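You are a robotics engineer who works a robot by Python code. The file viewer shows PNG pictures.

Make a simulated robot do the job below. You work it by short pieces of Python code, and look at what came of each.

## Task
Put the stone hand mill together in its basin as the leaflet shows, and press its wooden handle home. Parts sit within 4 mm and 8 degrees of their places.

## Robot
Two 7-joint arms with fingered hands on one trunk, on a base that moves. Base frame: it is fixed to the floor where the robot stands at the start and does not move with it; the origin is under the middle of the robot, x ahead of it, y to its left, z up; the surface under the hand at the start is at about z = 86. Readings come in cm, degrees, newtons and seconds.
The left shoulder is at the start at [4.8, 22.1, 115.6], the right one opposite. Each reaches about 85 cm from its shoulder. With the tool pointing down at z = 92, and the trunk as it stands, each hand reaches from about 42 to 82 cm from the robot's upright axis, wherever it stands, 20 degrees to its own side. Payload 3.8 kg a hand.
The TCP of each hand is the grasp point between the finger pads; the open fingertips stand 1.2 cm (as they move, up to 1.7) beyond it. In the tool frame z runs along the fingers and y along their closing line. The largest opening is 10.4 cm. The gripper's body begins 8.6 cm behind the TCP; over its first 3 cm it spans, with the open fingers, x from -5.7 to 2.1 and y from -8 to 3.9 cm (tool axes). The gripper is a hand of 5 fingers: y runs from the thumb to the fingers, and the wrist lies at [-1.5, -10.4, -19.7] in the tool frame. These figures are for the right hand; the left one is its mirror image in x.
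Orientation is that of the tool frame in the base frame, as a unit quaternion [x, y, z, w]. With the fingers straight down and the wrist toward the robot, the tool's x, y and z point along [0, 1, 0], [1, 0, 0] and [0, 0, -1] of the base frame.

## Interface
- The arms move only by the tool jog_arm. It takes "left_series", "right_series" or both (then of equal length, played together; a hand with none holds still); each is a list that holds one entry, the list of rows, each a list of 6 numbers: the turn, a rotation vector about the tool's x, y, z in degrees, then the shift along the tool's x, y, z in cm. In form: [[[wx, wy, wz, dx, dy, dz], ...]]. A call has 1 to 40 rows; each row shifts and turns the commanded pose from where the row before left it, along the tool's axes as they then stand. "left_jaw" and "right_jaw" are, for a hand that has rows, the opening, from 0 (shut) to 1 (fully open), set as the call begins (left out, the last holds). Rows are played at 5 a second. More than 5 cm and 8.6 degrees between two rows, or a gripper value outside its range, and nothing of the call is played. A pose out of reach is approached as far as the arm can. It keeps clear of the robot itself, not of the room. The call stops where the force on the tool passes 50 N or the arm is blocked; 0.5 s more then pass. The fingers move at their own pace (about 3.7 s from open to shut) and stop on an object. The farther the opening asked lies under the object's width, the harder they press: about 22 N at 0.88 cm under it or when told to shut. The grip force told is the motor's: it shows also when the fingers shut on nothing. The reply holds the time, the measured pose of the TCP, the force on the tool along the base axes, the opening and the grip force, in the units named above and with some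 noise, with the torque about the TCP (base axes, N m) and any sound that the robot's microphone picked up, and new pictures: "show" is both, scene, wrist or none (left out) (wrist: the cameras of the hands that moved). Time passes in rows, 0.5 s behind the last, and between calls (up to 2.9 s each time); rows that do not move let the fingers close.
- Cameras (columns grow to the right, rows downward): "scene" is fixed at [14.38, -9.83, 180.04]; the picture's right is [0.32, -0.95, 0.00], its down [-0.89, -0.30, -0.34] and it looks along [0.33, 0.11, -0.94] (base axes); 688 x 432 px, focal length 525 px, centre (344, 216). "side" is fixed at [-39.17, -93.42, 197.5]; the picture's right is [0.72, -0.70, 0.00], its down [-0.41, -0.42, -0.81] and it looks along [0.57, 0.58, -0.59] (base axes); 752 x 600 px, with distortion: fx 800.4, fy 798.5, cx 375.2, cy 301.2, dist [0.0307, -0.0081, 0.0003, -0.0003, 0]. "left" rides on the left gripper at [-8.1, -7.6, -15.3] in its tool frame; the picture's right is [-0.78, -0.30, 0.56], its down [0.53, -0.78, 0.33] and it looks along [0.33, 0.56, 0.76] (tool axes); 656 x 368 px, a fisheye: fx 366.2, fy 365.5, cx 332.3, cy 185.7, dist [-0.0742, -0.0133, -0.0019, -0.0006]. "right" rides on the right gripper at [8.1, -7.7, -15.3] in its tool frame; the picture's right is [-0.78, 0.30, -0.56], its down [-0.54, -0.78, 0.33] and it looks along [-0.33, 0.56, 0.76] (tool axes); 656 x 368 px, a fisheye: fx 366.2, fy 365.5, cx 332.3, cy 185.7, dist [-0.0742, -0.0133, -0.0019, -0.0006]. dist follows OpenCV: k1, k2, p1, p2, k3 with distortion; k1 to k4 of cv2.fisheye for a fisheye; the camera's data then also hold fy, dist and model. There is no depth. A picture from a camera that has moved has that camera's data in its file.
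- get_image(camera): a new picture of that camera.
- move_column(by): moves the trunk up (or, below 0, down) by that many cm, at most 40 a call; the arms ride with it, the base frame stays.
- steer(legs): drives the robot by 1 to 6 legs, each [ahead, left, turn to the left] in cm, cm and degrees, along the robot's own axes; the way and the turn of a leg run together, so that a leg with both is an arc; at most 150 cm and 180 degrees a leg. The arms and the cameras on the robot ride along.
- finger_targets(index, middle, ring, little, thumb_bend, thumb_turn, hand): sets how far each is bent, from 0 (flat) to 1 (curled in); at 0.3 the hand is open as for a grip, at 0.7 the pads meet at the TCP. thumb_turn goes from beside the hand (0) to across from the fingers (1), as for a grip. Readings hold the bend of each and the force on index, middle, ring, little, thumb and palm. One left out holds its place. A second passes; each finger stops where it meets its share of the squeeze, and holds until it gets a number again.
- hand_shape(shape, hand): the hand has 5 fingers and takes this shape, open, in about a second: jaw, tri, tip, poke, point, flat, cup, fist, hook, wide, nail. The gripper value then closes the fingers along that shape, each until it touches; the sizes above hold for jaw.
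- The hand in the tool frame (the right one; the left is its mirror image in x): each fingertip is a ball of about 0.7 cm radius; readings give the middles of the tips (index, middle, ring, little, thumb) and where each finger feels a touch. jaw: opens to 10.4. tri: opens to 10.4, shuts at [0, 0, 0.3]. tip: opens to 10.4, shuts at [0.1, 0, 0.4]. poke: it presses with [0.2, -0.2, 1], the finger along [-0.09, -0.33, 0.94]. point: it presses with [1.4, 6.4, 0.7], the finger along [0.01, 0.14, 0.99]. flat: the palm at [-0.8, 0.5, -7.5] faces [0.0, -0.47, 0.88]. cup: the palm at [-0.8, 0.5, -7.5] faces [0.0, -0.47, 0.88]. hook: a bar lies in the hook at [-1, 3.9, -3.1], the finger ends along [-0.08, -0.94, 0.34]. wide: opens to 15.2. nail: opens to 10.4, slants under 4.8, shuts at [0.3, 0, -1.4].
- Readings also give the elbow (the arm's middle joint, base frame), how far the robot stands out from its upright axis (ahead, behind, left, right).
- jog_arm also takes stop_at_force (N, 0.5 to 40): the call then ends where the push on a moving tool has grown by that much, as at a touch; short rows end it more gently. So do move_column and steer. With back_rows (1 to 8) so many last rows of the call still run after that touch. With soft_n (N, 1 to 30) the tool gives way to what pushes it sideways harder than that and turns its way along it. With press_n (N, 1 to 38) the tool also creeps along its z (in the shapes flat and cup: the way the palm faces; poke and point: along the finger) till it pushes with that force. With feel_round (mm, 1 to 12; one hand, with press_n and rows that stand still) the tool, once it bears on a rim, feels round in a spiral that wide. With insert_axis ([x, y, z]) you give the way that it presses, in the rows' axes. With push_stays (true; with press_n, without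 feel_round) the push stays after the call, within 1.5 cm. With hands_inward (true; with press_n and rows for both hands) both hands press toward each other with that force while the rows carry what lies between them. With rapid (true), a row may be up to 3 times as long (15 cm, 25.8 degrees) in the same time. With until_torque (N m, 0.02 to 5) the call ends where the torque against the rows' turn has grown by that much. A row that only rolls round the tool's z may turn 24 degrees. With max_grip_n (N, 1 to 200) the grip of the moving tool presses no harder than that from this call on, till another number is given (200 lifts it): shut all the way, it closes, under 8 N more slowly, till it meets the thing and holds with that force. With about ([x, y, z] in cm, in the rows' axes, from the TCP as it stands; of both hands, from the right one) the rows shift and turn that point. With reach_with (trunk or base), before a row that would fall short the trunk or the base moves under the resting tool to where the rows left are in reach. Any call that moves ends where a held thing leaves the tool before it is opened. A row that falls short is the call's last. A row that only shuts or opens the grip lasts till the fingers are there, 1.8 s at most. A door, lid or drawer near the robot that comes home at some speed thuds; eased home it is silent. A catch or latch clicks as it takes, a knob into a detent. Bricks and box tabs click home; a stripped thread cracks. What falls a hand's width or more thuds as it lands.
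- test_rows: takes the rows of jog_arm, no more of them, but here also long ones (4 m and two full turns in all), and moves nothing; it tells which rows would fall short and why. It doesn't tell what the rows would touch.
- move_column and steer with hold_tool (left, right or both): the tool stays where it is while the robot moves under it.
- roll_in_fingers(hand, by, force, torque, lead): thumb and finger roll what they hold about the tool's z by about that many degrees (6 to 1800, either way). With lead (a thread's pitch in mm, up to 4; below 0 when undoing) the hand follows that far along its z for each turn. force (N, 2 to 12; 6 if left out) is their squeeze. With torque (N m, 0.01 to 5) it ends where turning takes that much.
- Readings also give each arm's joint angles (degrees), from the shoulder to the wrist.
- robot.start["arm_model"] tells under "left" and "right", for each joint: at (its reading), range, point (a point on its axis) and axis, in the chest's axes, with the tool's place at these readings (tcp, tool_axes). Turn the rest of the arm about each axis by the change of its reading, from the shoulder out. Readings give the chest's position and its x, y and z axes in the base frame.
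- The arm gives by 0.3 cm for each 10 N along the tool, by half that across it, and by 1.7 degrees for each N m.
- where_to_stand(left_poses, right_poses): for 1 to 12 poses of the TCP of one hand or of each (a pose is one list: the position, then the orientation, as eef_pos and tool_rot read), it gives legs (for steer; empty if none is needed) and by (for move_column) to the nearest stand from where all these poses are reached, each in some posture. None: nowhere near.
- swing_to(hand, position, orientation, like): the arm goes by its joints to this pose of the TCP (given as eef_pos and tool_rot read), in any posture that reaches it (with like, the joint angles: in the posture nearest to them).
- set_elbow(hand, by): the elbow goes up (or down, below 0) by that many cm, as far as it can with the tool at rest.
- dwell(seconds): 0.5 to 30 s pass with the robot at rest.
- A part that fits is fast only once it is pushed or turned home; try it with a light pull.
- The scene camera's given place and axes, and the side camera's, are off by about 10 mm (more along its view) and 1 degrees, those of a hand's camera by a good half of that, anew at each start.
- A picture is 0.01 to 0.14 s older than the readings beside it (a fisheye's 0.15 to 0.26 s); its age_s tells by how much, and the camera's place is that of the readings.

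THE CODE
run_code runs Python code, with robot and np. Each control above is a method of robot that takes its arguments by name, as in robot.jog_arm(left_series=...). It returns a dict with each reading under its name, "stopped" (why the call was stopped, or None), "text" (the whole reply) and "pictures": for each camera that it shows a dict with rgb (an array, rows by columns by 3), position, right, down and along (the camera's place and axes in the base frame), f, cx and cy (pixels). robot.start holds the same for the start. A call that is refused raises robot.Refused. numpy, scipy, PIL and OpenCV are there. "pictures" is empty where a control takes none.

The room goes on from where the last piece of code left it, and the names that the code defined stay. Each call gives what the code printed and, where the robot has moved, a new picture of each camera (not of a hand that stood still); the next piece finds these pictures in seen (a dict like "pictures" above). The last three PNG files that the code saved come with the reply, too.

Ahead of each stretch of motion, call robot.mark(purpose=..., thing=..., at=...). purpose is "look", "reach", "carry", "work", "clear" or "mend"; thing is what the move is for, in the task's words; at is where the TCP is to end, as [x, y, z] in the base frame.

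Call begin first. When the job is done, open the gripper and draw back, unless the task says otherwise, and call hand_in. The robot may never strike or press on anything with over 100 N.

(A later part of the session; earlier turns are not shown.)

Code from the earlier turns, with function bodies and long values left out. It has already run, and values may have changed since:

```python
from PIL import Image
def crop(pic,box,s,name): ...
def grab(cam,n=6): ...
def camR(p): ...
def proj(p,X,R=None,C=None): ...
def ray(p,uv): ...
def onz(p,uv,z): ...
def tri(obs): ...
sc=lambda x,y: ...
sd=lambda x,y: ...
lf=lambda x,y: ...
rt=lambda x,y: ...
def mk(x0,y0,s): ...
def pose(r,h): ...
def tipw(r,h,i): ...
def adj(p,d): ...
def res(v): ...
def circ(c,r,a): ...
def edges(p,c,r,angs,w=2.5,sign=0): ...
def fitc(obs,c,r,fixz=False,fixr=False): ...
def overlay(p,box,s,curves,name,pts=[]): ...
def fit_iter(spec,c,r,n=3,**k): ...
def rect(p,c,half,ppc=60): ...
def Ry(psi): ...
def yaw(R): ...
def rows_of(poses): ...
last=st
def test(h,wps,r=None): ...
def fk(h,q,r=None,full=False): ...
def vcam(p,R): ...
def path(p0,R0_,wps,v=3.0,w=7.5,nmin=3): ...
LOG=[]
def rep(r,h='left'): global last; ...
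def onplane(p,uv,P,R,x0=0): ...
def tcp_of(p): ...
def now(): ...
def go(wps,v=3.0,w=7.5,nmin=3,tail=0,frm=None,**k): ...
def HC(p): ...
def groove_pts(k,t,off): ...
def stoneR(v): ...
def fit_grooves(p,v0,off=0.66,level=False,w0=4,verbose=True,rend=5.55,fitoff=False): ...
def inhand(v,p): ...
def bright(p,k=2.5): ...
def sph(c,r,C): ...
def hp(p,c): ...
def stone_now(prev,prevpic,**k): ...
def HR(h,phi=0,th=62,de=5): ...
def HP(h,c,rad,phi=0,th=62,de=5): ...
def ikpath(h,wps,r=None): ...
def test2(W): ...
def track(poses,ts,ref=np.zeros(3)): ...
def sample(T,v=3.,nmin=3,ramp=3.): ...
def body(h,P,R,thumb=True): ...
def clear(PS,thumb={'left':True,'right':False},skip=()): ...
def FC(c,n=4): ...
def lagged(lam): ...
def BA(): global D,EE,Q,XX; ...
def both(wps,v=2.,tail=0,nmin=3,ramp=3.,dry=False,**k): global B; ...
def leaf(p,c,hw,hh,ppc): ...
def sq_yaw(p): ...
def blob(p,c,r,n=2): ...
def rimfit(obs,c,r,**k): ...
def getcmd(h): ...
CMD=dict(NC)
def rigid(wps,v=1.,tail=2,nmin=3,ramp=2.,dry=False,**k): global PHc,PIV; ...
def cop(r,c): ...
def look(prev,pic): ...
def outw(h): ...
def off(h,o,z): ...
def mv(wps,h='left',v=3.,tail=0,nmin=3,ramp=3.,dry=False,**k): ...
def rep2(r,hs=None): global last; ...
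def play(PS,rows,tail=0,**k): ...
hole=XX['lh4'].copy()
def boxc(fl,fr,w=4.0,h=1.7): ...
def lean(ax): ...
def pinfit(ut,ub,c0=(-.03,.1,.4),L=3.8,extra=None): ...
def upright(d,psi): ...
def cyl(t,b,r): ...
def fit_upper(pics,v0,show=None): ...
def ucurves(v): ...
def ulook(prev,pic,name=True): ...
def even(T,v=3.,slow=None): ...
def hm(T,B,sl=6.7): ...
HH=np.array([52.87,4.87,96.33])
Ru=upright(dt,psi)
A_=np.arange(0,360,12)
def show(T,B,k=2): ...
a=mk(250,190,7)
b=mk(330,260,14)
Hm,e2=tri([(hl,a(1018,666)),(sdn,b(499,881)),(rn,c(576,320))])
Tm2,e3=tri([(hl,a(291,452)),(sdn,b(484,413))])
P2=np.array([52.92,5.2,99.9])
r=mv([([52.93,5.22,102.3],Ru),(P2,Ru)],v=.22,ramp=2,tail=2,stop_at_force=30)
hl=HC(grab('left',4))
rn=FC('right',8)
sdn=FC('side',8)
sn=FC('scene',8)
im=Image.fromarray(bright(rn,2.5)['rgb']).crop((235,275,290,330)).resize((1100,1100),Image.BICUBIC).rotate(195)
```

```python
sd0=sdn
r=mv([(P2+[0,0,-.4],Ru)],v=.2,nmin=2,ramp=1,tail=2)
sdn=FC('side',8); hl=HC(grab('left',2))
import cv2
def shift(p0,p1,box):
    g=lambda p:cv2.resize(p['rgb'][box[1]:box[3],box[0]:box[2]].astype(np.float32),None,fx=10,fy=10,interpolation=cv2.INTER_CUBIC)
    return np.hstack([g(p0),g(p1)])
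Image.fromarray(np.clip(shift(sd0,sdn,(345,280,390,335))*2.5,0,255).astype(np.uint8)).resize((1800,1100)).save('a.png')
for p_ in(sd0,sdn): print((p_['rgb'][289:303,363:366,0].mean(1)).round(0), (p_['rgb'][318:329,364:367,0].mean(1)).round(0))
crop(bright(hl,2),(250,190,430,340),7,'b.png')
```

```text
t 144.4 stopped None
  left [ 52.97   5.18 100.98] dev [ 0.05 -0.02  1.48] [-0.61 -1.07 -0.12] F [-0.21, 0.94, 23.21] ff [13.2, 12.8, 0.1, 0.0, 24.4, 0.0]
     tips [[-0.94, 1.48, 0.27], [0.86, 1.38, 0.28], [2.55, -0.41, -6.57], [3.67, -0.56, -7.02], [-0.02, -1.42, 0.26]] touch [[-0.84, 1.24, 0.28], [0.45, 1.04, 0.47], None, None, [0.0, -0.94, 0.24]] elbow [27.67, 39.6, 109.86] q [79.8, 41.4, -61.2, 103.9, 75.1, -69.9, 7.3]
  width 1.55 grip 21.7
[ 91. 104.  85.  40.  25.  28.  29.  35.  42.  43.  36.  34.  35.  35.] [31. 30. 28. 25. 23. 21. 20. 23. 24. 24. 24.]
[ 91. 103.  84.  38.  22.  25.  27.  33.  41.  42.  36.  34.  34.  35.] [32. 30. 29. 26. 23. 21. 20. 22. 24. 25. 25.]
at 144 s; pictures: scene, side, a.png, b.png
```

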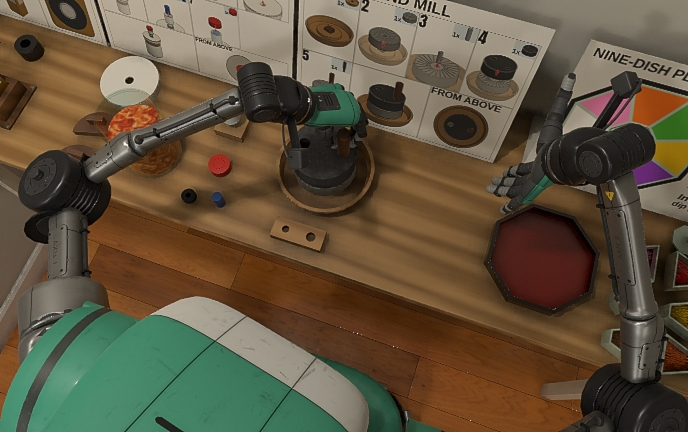

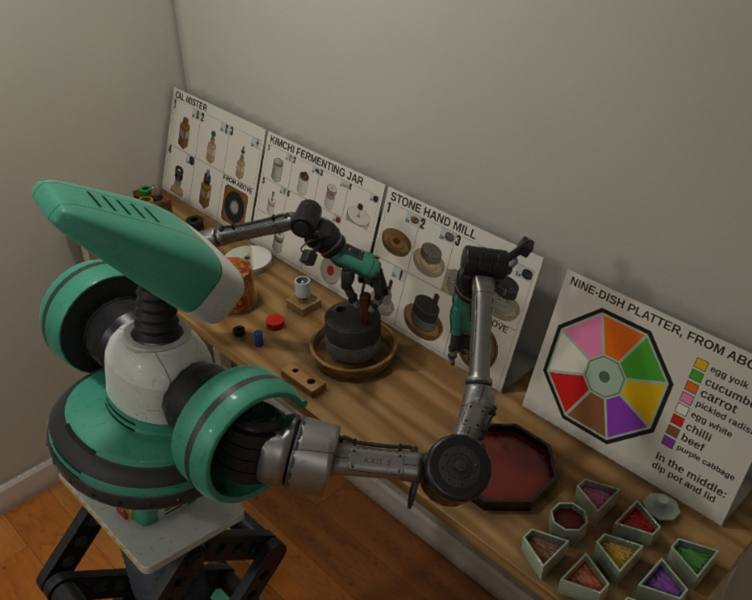

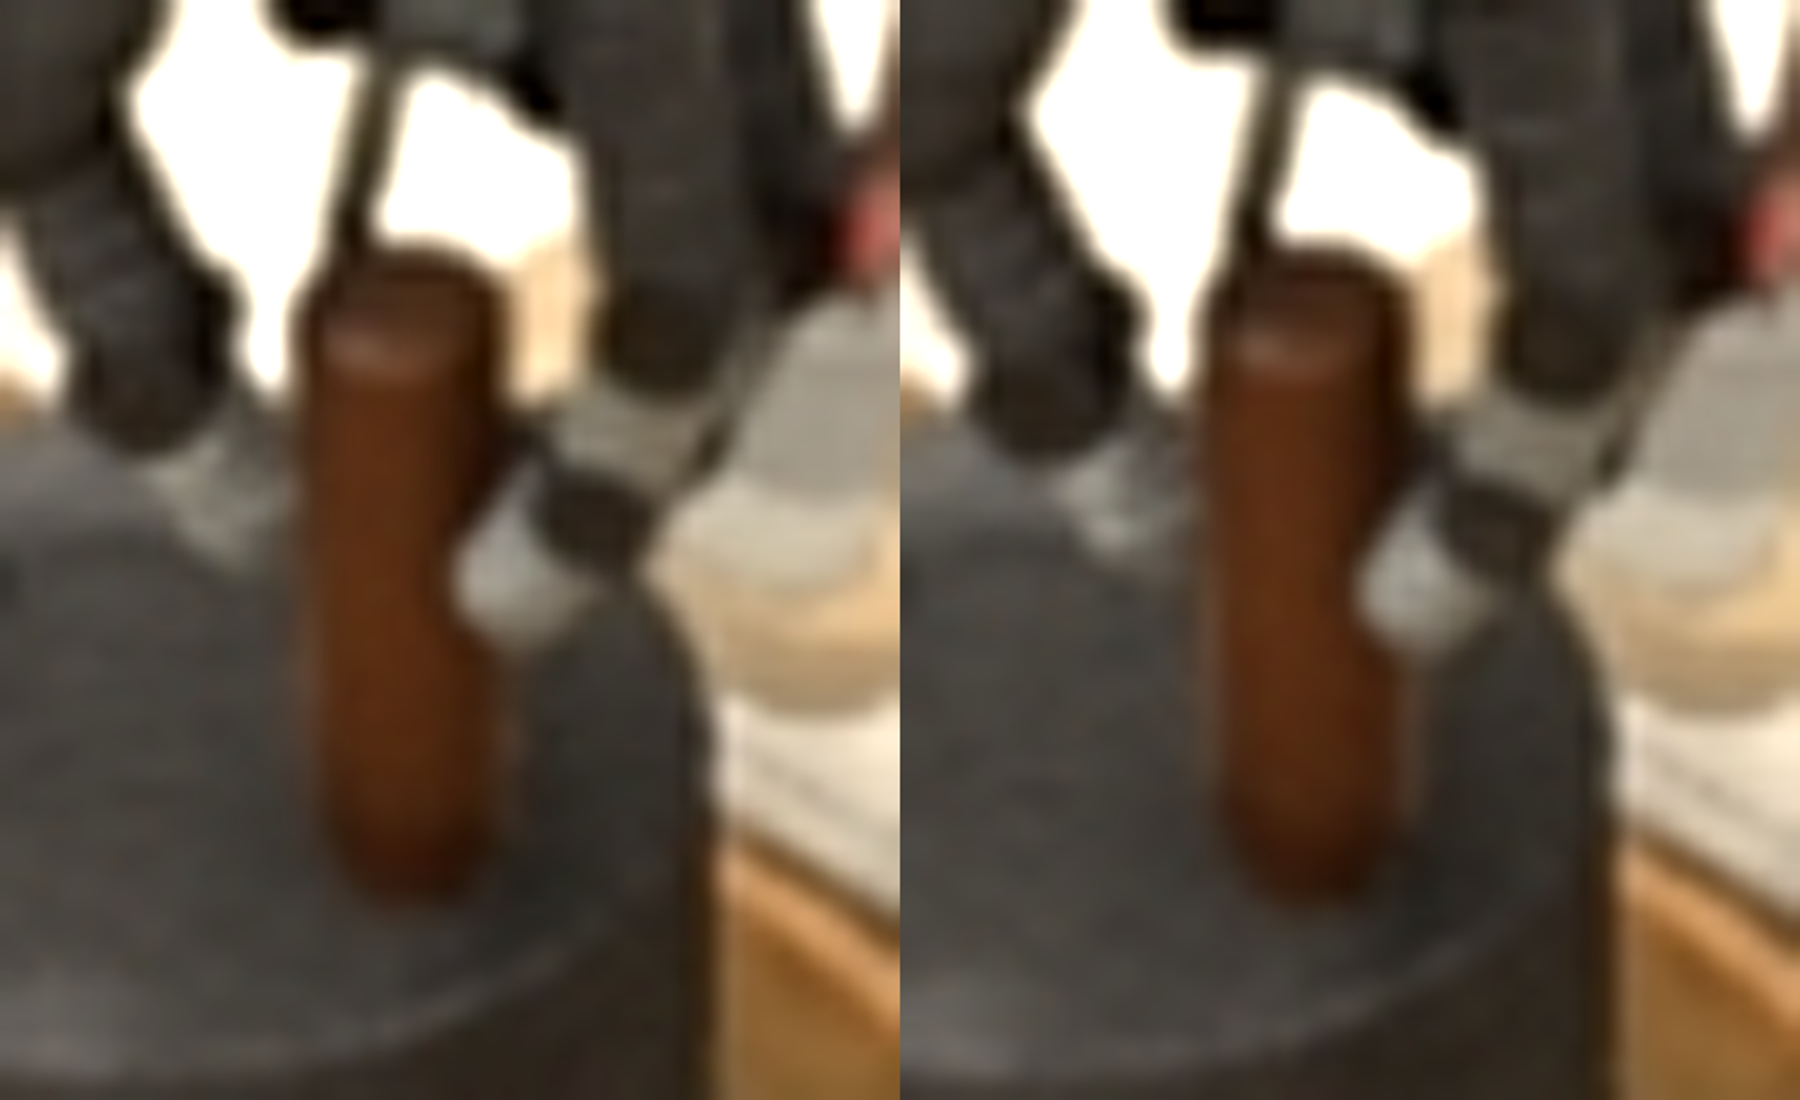

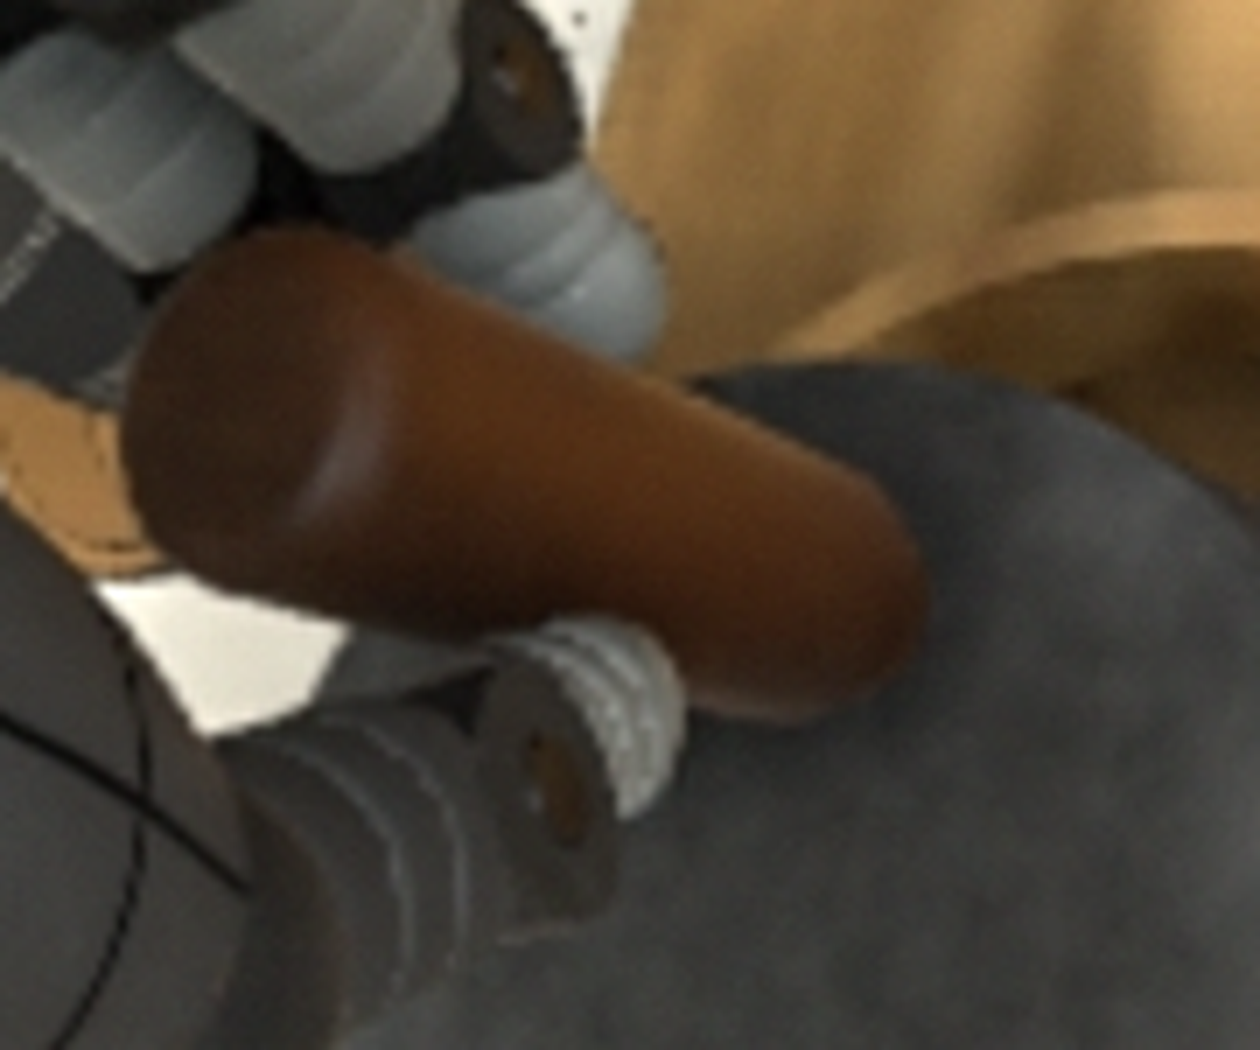

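```python
P3=np.array([52.92,5.2,101.25])
robot.mark(purpose='work',thing='wooden handle',at=P3.tolist())
r=mv([(P3,Ru)],v=.45,ramp=2,tail=2)
sdn=FC('side',8)
for p_ in(sd0,sdn): print((p_['rgb'][289:303,363:366,0].mean(1)).round(0), (p_['rgb'][318:329,364:367,0].mean(1)).round(0))
Image.fromarray(np.clip(shift(sd0,sdn,(345,280,390,335))*2.5,0,255).astype(np.uint8)).resize((1800,1100)).save('a.png')
```

```text
t 145.9 stopped None
  left [ 53.02   5.1  101.03] dev [ 0.1  -0.1  -0.22] [-0.02 -0.01 -0.23] F [-0.37, -0.45, -2.82] ff [11.6, 10.1, 0.1, 0.0, 19.3, 0.0]
     tips [[-1.03, 1.38, 0.41], [0.86, 1.38, 0.28], [2.55, -0.41, -6.57], [3.67, -0.56, -7.02], [-0.02, -1.42, 0.26]] touch [[-0.77, 1.23, 0.25], [0.51, 0.98, 0.5], None, None, [-0.05, -0.83, 0.23]] elbow [27.96, 39.05, 110.2] q [80.5, 40.8, -61.1, 103.4, 75.7, -71.5, 7.4]
  width 1.46 grip 22.0
[ 91. 104.  85.  40.  25.  28.  29.  35.  42.  43.  36.  34.  35.  35.] [31. 30. 28. 25. 23. 21. 20. 23. 24. 24. 24.]
[ 90. 101.  75.  35.  24.  26.  28.  36.  42.  37.  33.  34.  35.  35.] [32. 31. 28. 25. 22. 21. 20. 23. 25. 26. 26.]
at 146 s; pictures: scene, side, a.png
```

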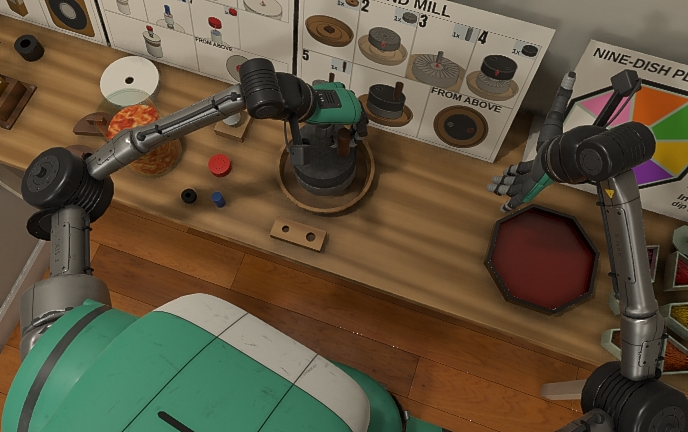

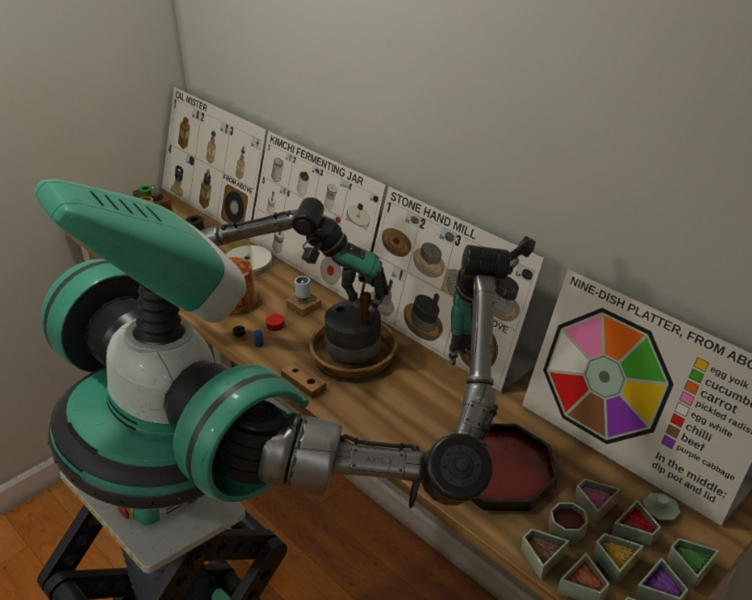

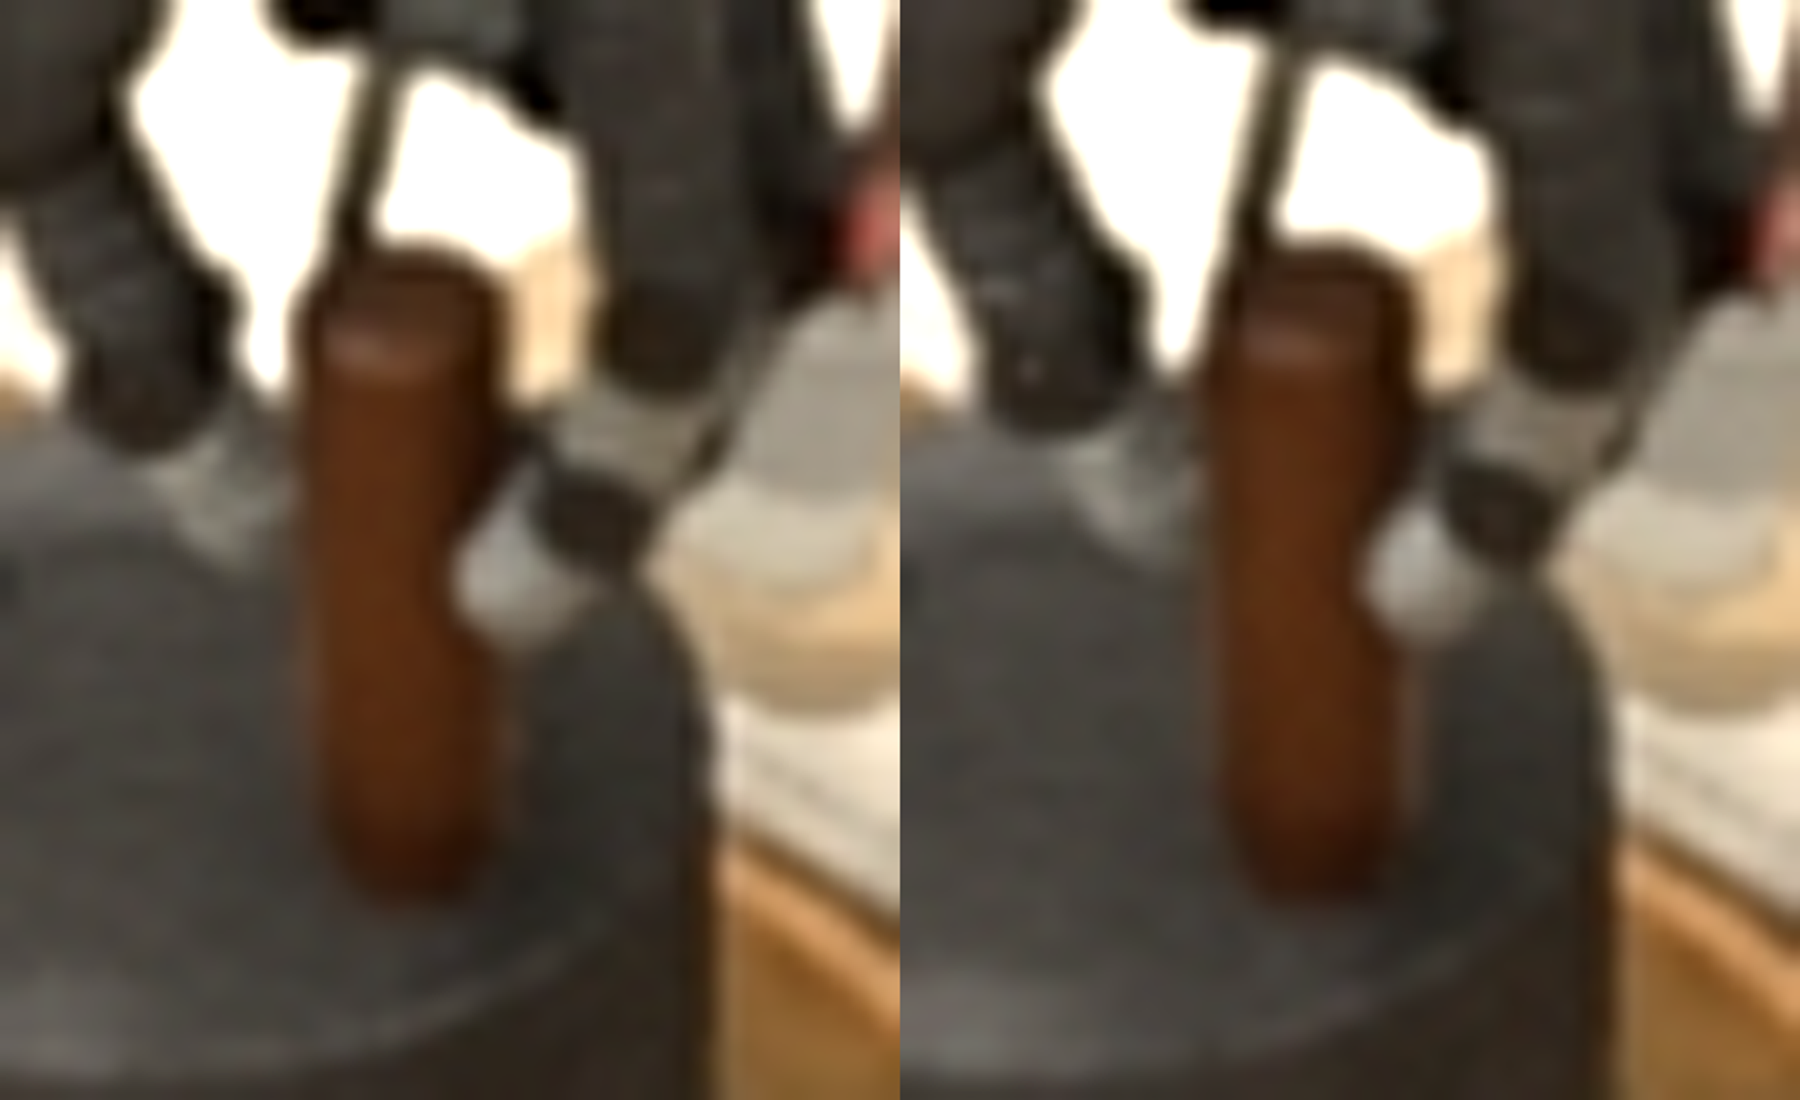

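```python
E=np.array([47.5,21,114.])
robot.mark(purpose='clear',thing='wooden handle',at=E.tolist())
PS,rows=mv([(P3+[0,0,3],Ru),(P3+[-.3,.8,7],-50),([50.5,11,112.5],-42),(E,-30)],v=3.,dry=True)
rows['left']=[[0.]*6]*4+rows['left']
print(robot.test_rows(left_series=[rows['left']])['text'][:60]); print(np.array([p for p,R in PS['left']]))
r=play(PS,rows,1,left_jaw=1.0)
```

```text
every row is in reach
left fingertips at the last pose, as n
[[ 52.92   5.2  101.25]
 [ 52.92   5.2  102.2 ]
 [ 52.92   5.2  104.07]
 [ 52.78   5.59 106.95]
 [ 52.39   6.55 109.25]
 [ 51.53   8.48 111.18]
 [ 50.57  10.8  112.44]
 [ 49.78  13.08 113.06]
 [ 49.    15.53 113.55]
 [ 48.24  18.17 113.88]
 [ 47.74  20.04 113.99]
 [ 47.5   21.   114.  ]]
t 151.5 stopped None
  left [ 47.59  21.01 113.95] dev [ 0.09  0.01 -0.05] [-0.14 -0.21 -0.25] F [0.7, -0.5, 0.1] ff [0.1, 0.0, 0.0, 0.0, 0.0, 0.0]
     tips [[-0.76, 5.66, 0.35], [0.93, 5.91, 0.32], [2.47, -0.69, -5.53], [3.75, -0.87, -6.14], [-0.01, -6.04, 0.11]] touch None elbow [19.88, 46.94, 115.43] q [89.9, 63.4, -49.1, 113.1, 88.3, -87.4, 17.9]
at 152 s; pictures: scene, left, side
```

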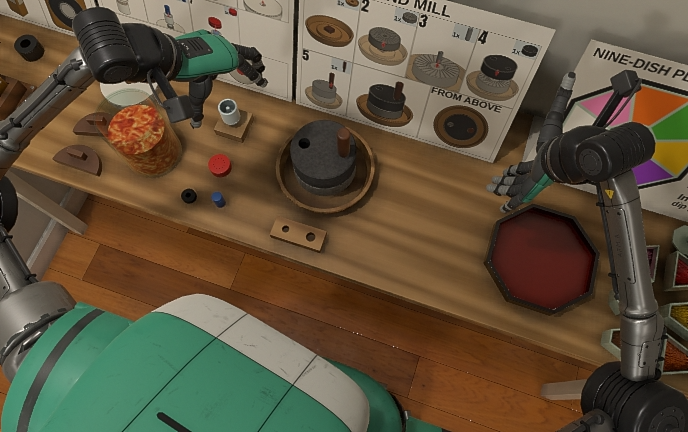

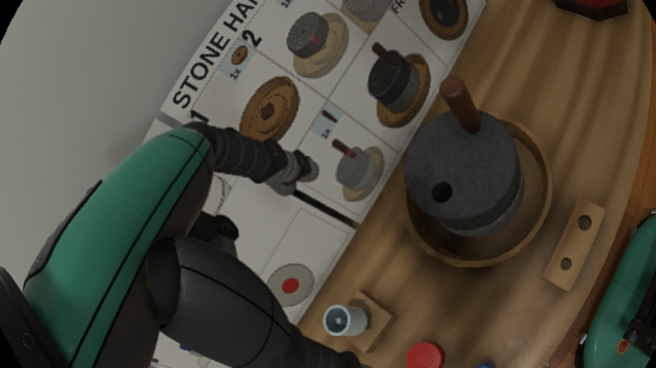

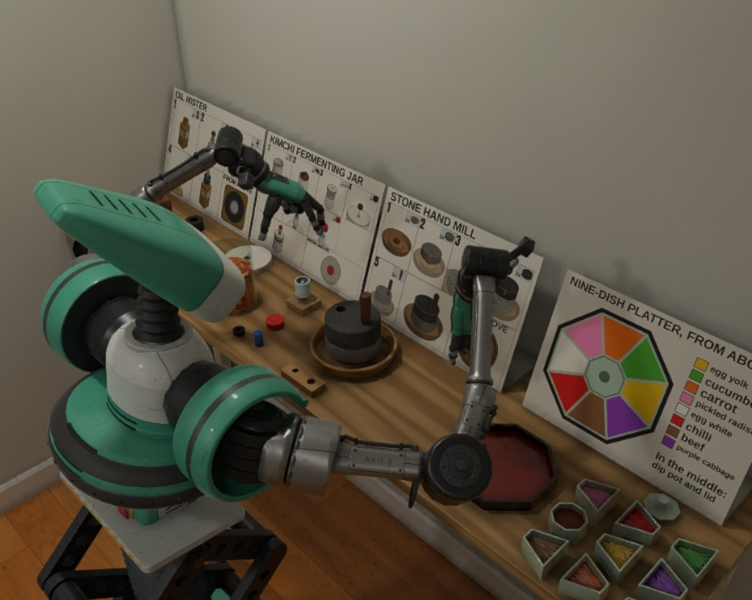

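```python
hl=HC(grab('left',6)); sdn=FC('side',8); rn=FC('right',6); sn=FC('scene',8)
try: print(fit_upper([(sn,1,0),(sdn,1,0),(hl,1,0)],[52.68,8.68,96.3,0,0,2.5]))
except Exception as e: print(e)
def im_(p,box,s,k=1.8): return Image.fromarray(bright(p,k)['rgb']).crop(box).resize(((box[2]-box[0])*s,(box[3]-box[1])*s),Image.LANCZOS)
W=Image.new('RGB',(2000,1000)); W.paste(im_(sdn,(305,285,405,385),10),(0,0)); W.paste(im_(hl,(340,25,590,275),4),(1000,0)); W.save('a.png')
s0=robot.start['pictures']['scene']['rgb']
Image.fromarray(np.vstack([s0,sn['rgb']])).resize((1376,1728),Image.LANCZOS).save('b.png')
im_(rn,(160,200,360,368),6).rotate(180).save('c.png')
```

```text
upper [52.68  8.72 96.3  -0.01 -1.95  2.91] n 114 med 0.21
[52.68  8.72 96.3  -0.01 -1.95  2.91]
at 156 s; pictures: a.png, b.png, c.png
```

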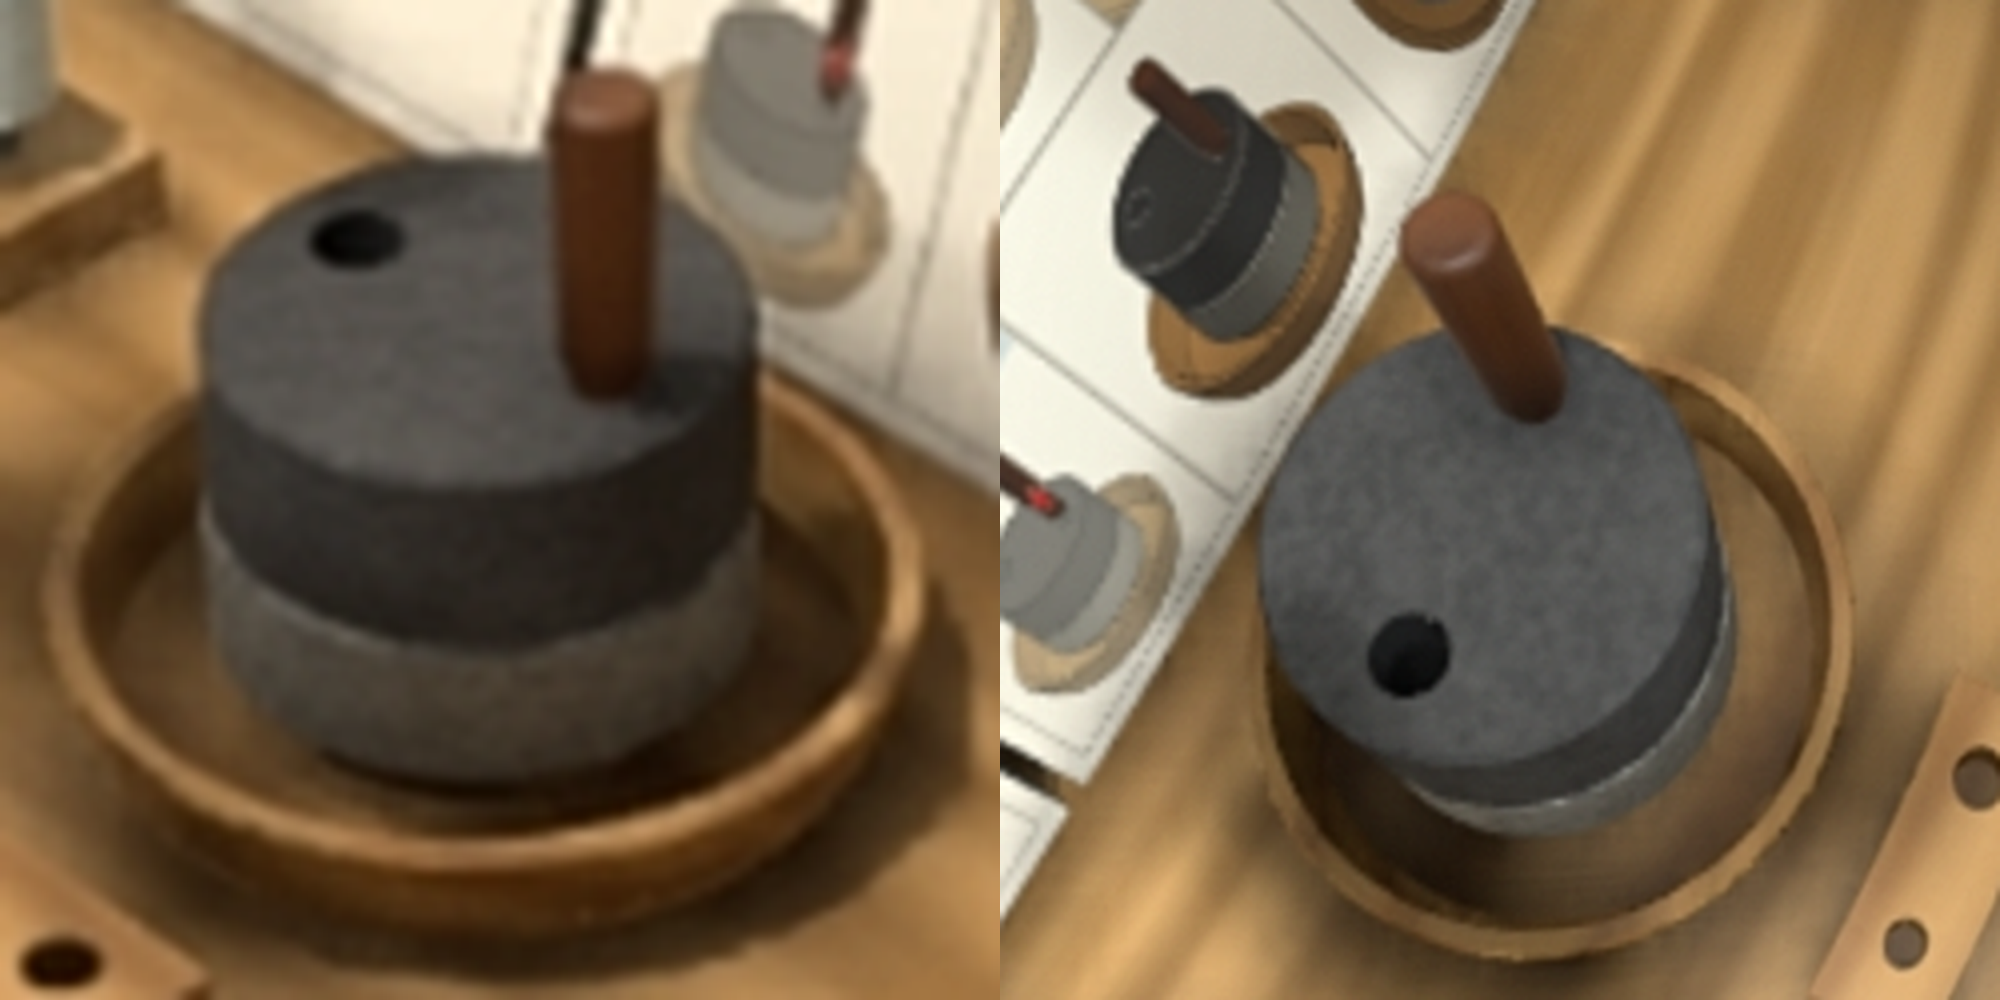

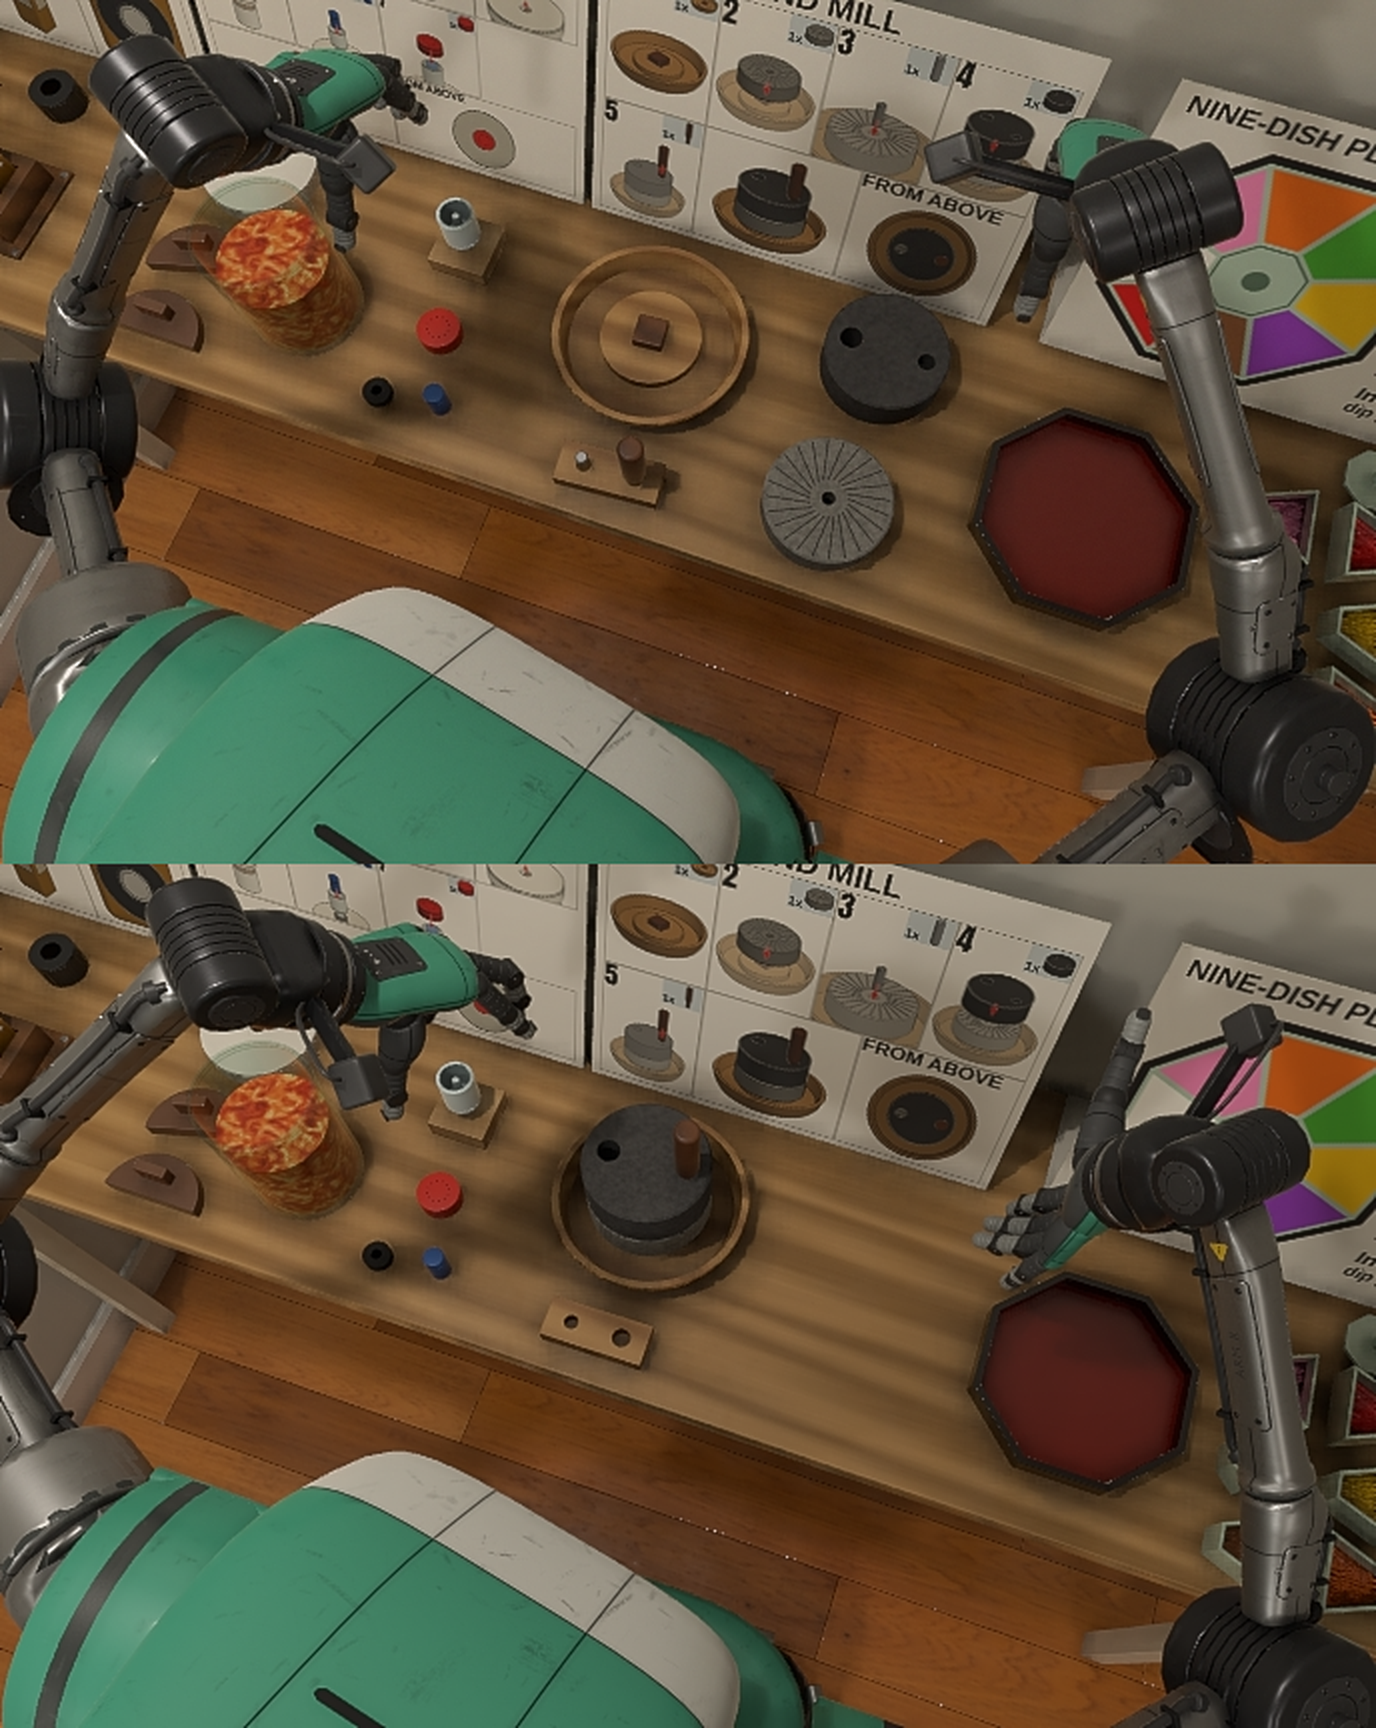

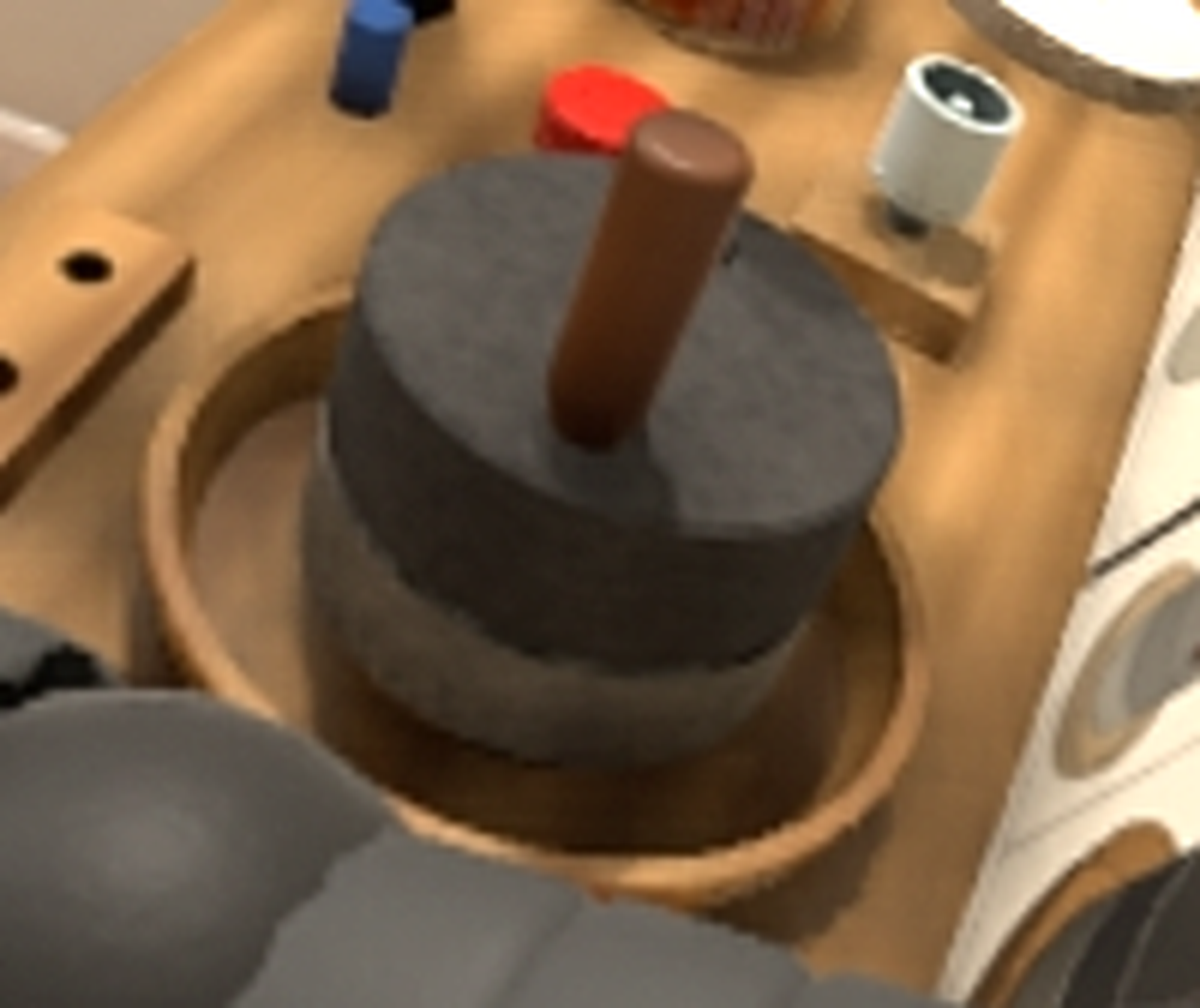

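```python
v=fit_upper([(sn,1,1),(sdn,1,1),(hl,1,1)],[52.68,8.68,96.3,0,0,2.5])
Tf,e=tri([(sdn,mk(305,285,10)(604,103)),(hl,mk(340,25,4)(450,236)),(rn,mk(160,200,6)(1200-692,1008-152))]); print(Tf,e,Tf-HH,np.degrees(np.arctan2(np.linalg.norm((Tf-HH)[:2]),(Tf-HH)[2])))
print(hole)
```

```text
upper [52.69  8.71 96.26 -0.13 -0.1   2.75] n 220 med 0.19
[ 52.96   4.93 103.55] [array([-0.2, -0.4]), array([-1.6, -0.4]), array([ 1.7, -0.7])] [0.09 0.06 7.22] 0.8634695709796212
[52.6   8.65 91.8 ]
at 156 s; pictures: none, as the robot has not moved
```

Request:
hand_in()

```text
Handed in.
```

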